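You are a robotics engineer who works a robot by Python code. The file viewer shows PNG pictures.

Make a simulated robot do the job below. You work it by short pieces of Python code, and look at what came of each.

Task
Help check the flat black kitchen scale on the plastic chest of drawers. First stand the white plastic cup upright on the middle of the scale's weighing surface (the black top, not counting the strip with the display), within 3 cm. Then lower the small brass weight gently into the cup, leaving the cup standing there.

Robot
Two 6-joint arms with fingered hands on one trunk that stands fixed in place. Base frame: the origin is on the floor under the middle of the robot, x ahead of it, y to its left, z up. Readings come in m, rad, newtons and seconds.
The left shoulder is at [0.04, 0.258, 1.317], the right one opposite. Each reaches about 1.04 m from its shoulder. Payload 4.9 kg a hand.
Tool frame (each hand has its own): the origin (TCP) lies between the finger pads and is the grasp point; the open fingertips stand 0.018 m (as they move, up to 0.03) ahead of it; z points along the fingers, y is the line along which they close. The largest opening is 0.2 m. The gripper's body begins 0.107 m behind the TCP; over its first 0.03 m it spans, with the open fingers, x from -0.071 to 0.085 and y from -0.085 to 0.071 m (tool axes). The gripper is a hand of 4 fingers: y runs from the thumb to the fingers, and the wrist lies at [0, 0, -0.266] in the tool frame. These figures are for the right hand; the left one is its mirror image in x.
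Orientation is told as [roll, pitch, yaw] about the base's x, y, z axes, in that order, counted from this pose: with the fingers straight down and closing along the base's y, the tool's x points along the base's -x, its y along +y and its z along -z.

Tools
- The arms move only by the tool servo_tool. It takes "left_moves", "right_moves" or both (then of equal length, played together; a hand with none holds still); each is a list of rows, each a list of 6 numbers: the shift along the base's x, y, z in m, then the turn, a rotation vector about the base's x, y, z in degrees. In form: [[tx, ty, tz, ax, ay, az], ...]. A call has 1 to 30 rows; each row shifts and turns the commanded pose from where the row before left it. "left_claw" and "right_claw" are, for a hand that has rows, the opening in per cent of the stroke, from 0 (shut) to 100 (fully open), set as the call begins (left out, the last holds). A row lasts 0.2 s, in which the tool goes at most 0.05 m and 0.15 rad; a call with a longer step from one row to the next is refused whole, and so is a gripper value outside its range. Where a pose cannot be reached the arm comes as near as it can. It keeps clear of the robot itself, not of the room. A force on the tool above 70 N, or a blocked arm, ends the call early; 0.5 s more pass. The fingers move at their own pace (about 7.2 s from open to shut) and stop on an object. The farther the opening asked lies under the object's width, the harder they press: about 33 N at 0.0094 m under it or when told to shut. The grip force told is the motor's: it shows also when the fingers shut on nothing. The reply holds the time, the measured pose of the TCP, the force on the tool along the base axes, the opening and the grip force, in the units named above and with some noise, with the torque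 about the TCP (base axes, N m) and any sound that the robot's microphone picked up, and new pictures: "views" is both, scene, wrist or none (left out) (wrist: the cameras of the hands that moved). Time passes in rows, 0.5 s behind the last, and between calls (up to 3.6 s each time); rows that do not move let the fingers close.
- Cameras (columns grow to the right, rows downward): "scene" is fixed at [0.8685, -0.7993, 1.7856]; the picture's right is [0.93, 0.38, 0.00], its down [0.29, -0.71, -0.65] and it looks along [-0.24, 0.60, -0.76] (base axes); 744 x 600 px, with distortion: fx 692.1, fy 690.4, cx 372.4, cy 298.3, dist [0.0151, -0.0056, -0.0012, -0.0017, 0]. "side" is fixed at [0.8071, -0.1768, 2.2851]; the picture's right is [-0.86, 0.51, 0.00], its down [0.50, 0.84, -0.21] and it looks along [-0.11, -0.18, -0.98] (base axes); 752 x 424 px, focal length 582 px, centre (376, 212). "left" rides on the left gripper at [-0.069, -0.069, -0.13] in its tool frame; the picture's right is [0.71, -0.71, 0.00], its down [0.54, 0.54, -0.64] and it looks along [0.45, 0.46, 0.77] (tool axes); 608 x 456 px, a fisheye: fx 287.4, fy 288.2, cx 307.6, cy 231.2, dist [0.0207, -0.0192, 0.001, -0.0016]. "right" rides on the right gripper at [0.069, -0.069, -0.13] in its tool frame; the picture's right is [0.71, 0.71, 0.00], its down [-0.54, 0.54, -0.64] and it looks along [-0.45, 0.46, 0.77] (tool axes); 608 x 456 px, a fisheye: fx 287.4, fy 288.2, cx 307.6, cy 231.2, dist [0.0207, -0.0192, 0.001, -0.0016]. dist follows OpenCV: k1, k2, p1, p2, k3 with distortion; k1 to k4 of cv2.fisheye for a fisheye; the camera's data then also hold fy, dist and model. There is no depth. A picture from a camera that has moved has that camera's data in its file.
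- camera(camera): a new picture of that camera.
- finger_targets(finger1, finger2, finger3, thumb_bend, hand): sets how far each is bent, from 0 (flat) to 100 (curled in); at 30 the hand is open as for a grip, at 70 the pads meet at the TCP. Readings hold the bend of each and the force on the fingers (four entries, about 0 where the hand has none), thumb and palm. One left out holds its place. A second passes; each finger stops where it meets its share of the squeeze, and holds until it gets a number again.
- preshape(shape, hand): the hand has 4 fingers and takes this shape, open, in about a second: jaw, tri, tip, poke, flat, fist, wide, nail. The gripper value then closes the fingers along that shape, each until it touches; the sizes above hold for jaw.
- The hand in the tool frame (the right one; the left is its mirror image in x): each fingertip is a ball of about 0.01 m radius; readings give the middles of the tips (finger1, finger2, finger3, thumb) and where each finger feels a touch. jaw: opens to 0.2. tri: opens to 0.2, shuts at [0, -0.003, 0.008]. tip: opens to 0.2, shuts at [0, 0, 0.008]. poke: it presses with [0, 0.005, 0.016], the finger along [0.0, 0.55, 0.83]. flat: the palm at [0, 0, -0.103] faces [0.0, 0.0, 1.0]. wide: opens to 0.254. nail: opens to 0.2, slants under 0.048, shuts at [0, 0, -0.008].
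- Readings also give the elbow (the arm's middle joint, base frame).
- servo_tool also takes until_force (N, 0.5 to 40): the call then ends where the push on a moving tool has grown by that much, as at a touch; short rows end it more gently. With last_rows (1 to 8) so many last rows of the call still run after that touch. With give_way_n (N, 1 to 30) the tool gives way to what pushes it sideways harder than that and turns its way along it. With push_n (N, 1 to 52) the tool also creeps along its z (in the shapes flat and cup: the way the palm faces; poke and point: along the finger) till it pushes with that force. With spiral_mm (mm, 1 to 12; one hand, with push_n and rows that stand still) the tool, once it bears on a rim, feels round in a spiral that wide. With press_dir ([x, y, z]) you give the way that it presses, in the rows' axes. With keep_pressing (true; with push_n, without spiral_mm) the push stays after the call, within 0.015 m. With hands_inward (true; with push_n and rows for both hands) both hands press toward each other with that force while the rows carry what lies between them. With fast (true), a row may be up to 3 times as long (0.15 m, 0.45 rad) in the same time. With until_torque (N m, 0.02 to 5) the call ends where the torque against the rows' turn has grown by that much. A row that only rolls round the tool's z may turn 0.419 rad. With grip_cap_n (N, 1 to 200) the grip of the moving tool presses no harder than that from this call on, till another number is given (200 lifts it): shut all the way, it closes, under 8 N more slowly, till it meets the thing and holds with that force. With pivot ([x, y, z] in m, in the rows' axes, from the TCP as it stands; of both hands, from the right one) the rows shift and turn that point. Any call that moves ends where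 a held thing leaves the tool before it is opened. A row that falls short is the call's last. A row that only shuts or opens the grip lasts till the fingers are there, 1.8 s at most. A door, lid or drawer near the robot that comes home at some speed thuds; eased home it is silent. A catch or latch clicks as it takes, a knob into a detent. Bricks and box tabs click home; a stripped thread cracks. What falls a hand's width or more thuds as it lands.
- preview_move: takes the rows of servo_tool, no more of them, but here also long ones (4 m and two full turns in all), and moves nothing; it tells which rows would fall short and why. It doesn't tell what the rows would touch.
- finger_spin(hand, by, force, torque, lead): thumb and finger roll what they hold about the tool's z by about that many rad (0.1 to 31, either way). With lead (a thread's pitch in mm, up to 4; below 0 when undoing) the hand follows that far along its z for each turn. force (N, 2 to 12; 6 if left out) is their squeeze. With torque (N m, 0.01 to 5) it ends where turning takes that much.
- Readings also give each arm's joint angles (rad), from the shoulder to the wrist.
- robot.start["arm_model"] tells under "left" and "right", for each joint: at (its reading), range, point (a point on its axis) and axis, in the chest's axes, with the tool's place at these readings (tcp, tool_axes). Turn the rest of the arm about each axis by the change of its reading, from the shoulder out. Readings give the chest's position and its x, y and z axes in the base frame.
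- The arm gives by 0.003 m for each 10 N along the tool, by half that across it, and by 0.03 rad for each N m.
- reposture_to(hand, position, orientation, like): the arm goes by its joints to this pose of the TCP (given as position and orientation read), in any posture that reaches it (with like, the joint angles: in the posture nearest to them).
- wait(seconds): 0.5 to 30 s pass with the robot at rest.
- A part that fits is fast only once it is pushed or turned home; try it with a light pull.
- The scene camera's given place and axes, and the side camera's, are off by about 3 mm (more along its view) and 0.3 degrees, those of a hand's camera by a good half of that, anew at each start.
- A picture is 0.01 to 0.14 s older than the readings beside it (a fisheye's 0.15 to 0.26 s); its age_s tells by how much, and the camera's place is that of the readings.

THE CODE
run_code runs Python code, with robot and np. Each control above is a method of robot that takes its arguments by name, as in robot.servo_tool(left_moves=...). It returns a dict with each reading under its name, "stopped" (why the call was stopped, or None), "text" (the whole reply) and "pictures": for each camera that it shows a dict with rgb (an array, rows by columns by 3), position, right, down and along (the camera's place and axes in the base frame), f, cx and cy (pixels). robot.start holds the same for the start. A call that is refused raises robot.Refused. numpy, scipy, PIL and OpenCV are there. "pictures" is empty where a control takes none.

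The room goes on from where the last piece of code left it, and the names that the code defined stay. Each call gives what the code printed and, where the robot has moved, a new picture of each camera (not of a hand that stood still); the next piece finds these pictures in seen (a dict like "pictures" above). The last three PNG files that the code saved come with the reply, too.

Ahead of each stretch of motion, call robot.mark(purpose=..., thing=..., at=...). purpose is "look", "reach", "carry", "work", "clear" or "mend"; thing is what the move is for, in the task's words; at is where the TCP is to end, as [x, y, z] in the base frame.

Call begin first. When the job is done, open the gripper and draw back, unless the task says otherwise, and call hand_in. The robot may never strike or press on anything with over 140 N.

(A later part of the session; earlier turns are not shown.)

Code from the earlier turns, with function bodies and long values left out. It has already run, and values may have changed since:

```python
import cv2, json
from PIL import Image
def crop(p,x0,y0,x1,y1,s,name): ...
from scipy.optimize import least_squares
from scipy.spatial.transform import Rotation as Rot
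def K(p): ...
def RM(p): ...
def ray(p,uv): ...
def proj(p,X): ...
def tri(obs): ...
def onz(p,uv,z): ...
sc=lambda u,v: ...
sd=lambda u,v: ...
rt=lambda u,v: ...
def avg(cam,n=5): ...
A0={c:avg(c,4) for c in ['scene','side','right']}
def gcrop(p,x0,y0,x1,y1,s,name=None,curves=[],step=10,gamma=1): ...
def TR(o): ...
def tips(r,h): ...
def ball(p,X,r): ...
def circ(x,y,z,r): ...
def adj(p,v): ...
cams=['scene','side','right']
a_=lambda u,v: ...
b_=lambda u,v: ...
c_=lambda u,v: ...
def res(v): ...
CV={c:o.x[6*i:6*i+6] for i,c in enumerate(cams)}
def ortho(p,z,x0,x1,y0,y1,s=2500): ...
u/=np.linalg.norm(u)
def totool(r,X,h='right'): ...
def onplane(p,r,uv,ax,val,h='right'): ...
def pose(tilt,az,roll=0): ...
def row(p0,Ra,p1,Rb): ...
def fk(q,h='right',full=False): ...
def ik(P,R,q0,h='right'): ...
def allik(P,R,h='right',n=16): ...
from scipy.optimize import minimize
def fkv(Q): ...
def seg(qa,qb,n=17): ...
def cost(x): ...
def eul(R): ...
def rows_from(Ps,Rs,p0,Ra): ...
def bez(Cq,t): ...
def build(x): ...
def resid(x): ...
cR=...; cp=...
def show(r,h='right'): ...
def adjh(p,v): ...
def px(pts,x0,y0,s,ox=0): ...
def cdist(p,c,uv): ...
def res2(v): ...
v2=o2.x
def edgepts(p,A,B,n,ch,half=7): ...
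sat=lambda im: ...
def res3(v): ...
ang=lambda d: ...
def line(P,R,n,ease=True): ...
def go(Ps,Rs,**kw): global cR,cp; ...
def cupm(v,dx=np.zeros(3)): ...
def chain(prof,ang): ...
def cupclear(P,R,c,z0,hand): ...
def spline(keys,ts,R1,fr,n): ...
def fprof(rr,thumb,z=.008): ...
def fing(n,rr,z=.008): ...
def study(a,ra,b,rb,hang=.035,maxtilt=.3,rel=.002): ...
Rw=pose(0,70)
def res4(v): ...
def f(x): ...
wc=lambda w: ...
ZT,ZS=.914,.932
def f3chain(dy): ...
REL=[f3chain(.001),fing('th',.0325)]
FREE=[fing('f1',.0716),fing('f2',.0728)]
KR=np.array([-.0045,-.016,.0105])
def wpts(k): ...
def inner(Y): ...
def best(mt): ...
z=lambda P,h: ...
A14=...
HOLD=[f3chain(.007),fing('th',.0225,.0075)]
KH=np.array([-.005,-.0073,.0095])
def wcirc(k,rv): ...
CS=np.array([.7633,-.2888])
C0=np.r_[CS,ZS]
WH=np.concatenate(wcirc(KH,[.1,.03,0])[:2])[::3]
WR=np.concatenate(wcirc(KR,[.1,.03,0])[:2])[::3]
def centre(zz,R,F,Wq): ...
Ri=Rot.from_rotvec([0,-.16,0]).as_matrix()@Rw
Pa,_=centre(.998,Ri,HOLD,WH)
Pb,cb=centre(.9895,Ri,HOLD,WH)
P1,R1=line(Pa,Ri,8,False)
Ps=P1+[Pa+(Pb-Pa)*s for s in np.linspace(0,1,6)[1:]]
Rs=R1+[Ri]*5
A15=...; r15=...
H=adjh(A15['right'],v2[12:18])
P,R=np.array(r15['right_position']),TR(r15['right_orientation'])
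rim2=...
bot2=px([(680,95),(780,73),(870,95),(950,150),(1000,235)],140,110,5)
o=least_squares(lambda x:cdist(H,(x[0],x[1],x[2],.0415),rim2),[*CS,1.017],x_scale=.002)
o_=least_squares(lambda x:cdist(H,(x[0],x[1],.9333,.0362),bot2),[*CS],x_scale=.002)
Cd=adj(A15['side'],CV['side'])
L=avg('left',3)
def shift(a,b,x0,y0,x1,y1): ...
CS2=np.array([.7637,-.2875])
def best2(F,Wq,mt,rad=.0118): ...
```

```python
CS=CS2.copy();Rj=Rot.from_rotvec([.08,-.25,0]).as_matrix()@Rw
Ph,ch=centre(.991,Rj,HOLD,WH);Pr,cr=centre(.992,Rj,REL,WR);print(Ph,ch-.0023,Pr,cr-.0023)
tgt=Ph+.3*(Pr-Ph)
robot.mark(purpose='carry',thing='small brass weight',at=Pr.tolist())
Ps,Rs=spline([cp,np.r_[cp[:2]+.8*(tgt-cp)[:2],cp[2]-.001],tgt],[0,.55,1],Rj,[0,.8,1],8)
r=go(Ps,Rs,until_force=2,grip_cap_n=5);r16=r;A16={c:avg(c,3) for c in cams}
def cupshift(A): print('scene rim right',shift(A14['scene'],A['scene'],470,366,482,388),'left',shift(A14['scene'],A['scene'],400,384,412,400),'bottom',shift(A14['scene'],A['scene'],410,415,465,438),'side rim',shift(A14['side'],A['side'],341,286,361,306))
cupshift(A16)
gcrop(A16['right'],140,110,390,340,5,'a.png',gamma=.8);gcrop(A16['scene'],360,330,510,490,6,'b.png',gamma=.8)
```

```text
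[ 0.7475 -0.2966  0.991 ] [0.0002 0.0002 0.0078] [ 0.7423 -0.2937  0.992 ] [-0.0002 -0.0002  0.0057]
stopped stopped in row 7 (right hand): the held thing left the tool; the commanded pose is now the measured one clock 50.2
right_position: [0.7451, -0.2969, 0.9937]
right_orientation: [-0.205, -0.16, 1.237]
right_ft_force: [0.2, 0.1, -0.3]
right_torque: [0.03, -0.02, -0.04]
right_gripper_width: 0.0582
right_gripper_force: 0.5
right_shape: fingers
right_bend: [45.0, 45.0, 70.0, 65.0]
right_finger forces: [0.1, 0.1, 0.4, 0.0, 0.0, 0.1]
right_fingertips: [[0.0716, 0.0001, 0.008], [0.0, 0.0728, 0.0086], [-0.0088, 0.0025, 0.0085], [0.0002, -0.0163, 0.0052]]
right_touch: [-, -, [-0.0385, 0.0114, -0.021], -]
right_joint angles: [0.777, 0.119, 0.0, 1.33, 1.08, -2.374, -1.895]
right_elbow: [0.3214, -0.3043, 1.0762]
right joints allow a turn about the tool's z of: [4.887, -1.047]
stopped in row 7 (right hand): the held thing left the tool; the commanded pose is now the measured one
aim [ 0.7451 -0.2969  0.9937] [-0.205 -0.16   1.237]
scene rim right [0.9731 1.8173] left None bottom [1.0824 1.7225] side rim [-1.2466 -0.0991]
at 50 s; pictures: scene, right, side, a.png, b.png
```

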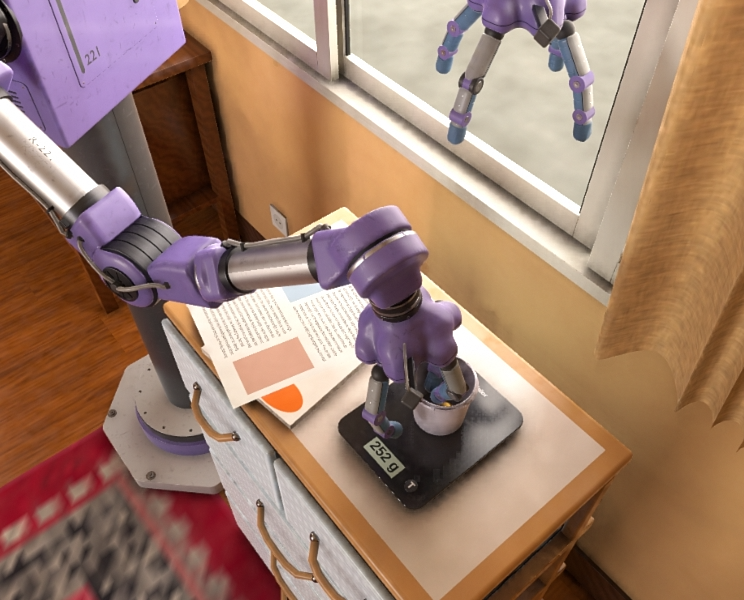

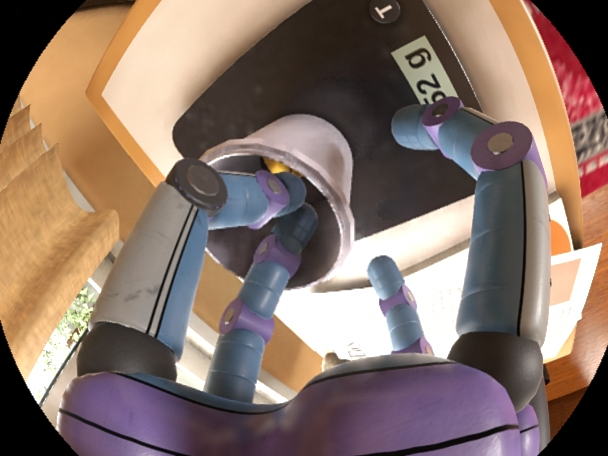

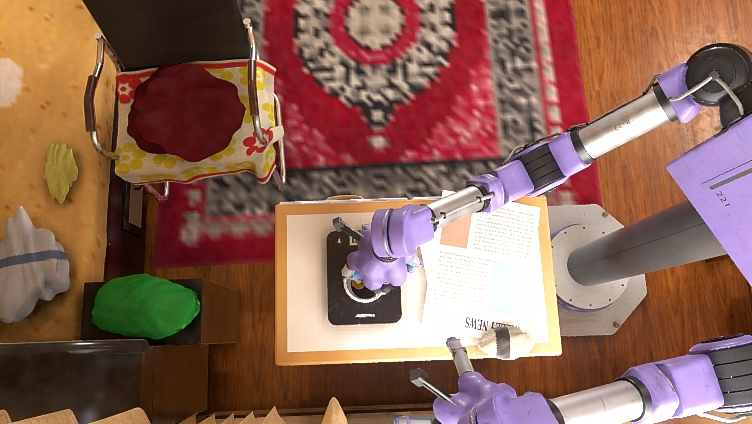

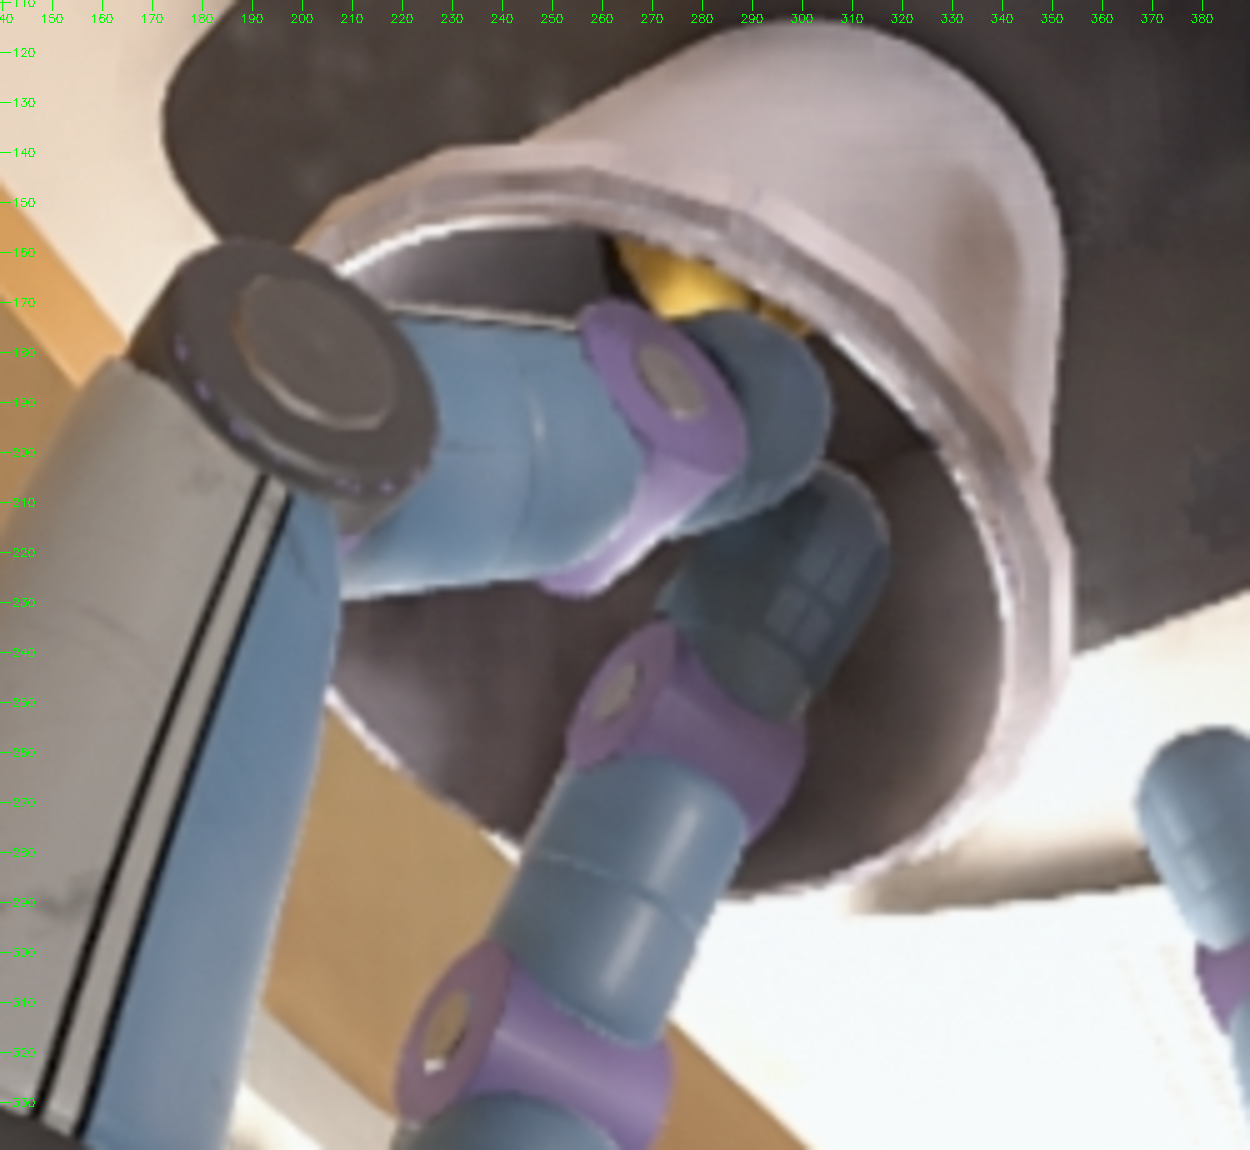

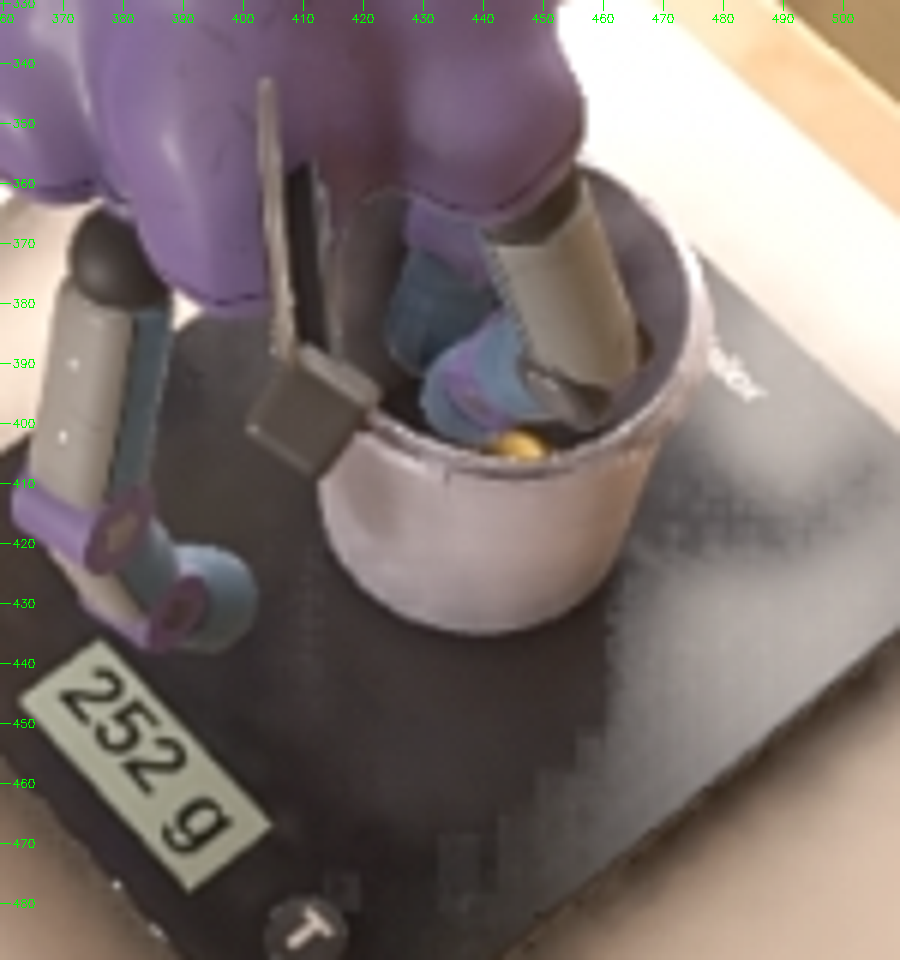

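```python
END=np.array([.70,-.44,1.15]);Re=pose(32,-15,85)
robot.mark(purpose='clear',thing='small brass weight',at=END.tolist())
Ps,Rs=spline([cp,cp+[.002,-.0015,.006],cp+[.006,-.002,.035],cp+[.006,-.003,.07]],[0,.25,.65,1],cR,[0,0,0,1],8)
r=go(Ps,Rs)
if not r['stopped'] and max(r['right_finger forces'])<.4:
    Ps,Rs=spline([cp,cp+[-.004,-.025,.04],END],[0,.35,1],Re,[0,.55,1],16)
    r=go(Ps,Rs,right_claw=100,grip_cap_n=200)
A17={c:avg(c,3) for c in cams};r17=r
gcrop(A17['side'],320,222,410,332,9,'a.png',gamma=.8)
```

```text
stopped None clock 52.1
right_position: [0.7516, -0.2999, 1.0626]
right_orientation: [-0.205, -0.16, 1.237]
right_ft_force: [-0.7, 0.5, -0.7]
right_torque: [0.02, 0.02, -0.02]
right_gripper_width: 0.0582
right_gripper_force: 0.1
right_shape: fingers
right_bend: [45.0, 45.0, 70.0, 65.0]
right_finger forces: [0.0, 0.1, 0.0, 0.0, 0.0, 0.1]
right_fingertips: [[0.0716, 0.0001, 0.008], [0.0, 0.0728, 0.0086], [-0.0088, 0.0025, 0.0085], [0.0002, -0.0163, 0.0052]]
right_joint angles: [0.892, 0.124, 0.0, 1.312, 1.236, -2.573, -1.742]
right_elbow: [0.3488, -0.3039, 1.1108]
right joints allow a turn about the tool's z of: [4.712, -1.222]
aim [ 0.7511 -0.2999  1.0637] [-0.205 -0.16   1.237]
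stopped None clock 55.7
right_position: [0.7003, -0.4377, 1.1493]
right_orientation: [-0.557, -0.047, 1.24]
right_ft_force: [0.4, 0.2, -0.6]
right_torque: [-0.01, 0.0, -0.03]
right_gripper_width: 0.1989
right_gripper_force: 0.1
right_shape: jaw
right_bend: [30.0, 30.0, 30.0, 30.0]
right_finger forces: [0.1, 0.1, 0.0, 0.0, 0.0, 0.0]
right_fingertips: [[0.1099, 0.0003, 0.0083], [0.0003, 0.1095, 0.0076], [-0.1099, 0.0002, 0.0073], [-0.0004, -0.1104, 0.0083]]
right_joint angles: [0.726, 0.443, 0.0, 1.744, 1.285, -2.473, -1.84]
right_elbow: [0.2861, -0.4183, 1.0879]
right joints allow a turn about the tool's z of: [4.712, -1.047]
aim [ 0.7  -0.44  1.15] [-0.5568 -0.0462  1.2349]
at 56 s; pictures: scene, right, side, a.png
```

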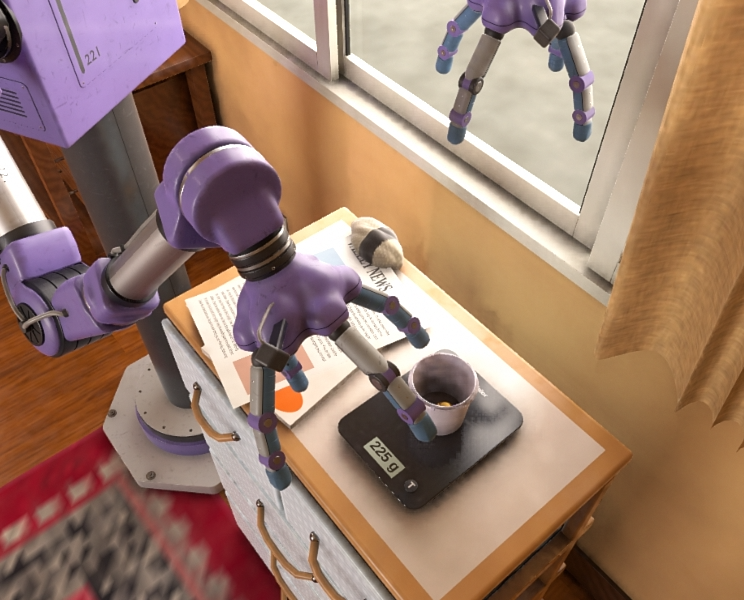

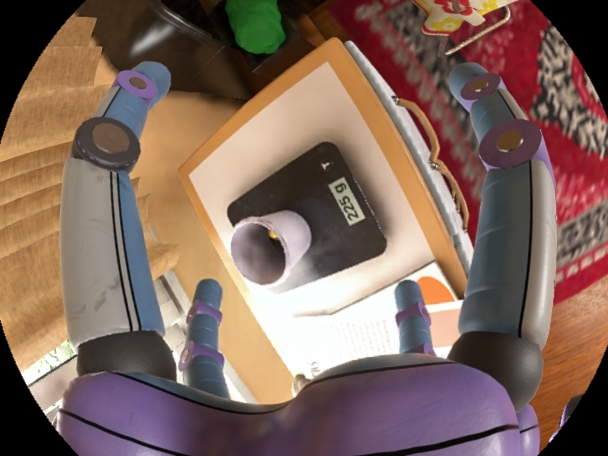

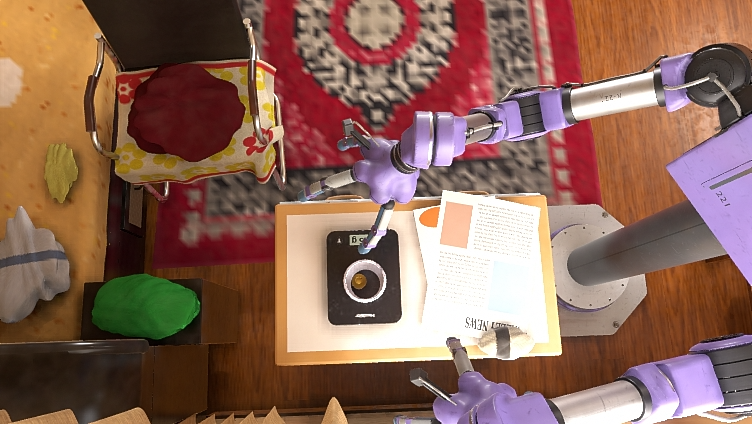

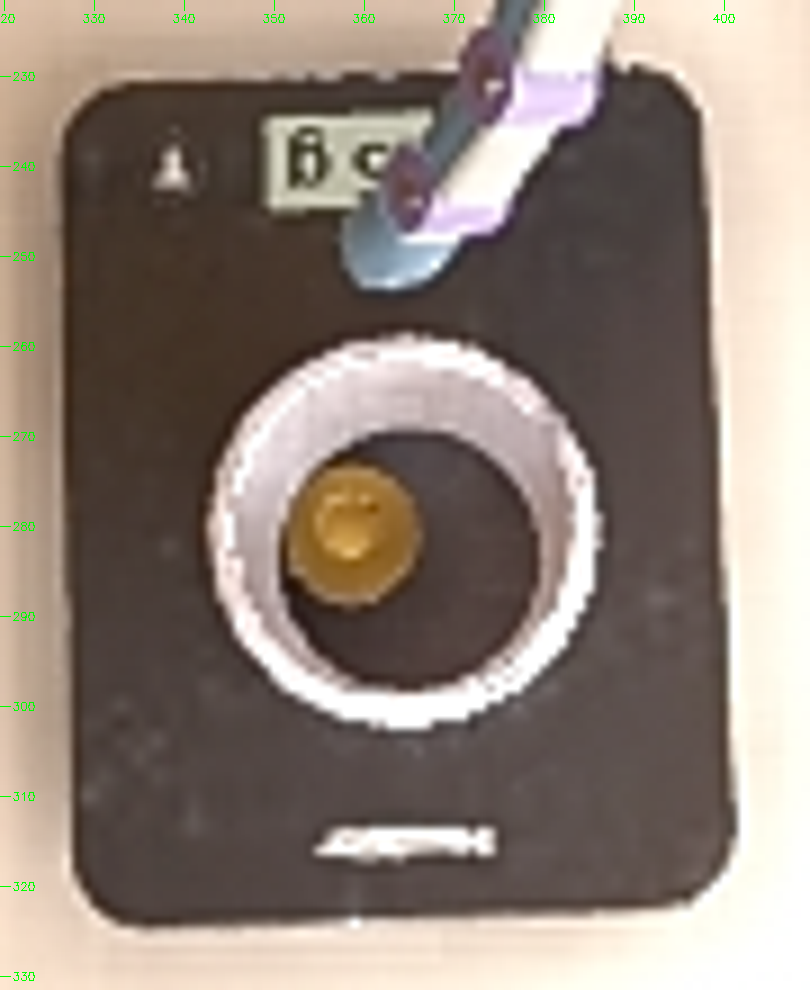

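```python
Cd=adj(A17['side'],CV['side']);cor=np.array([onz(Cd,sd(*uv)[1],.933) for uv in [(428,249),(856,234),(885,795),(440,811)]])
c=onz(Cd,px([(405,531)],320,222,9)[0],1.012);print(c,[round(float(np.linalg.norm((cor.mean(0)+u*s/2-c)[:2])),4) for s in (.035,.045,.06)])
print('scale moved px',shift(A0['side'],A17['side'],320,306,408,330))
```

```text
[ 0.7651 -0.2913  1.012 ] [0.0038, 0.0054, 0.012]
scale moved px [-0.0137  0.0297]
at 56 s; pictures: none, as the robot has not moved
```

Request:
hand_in()

```text
Handed in.
```

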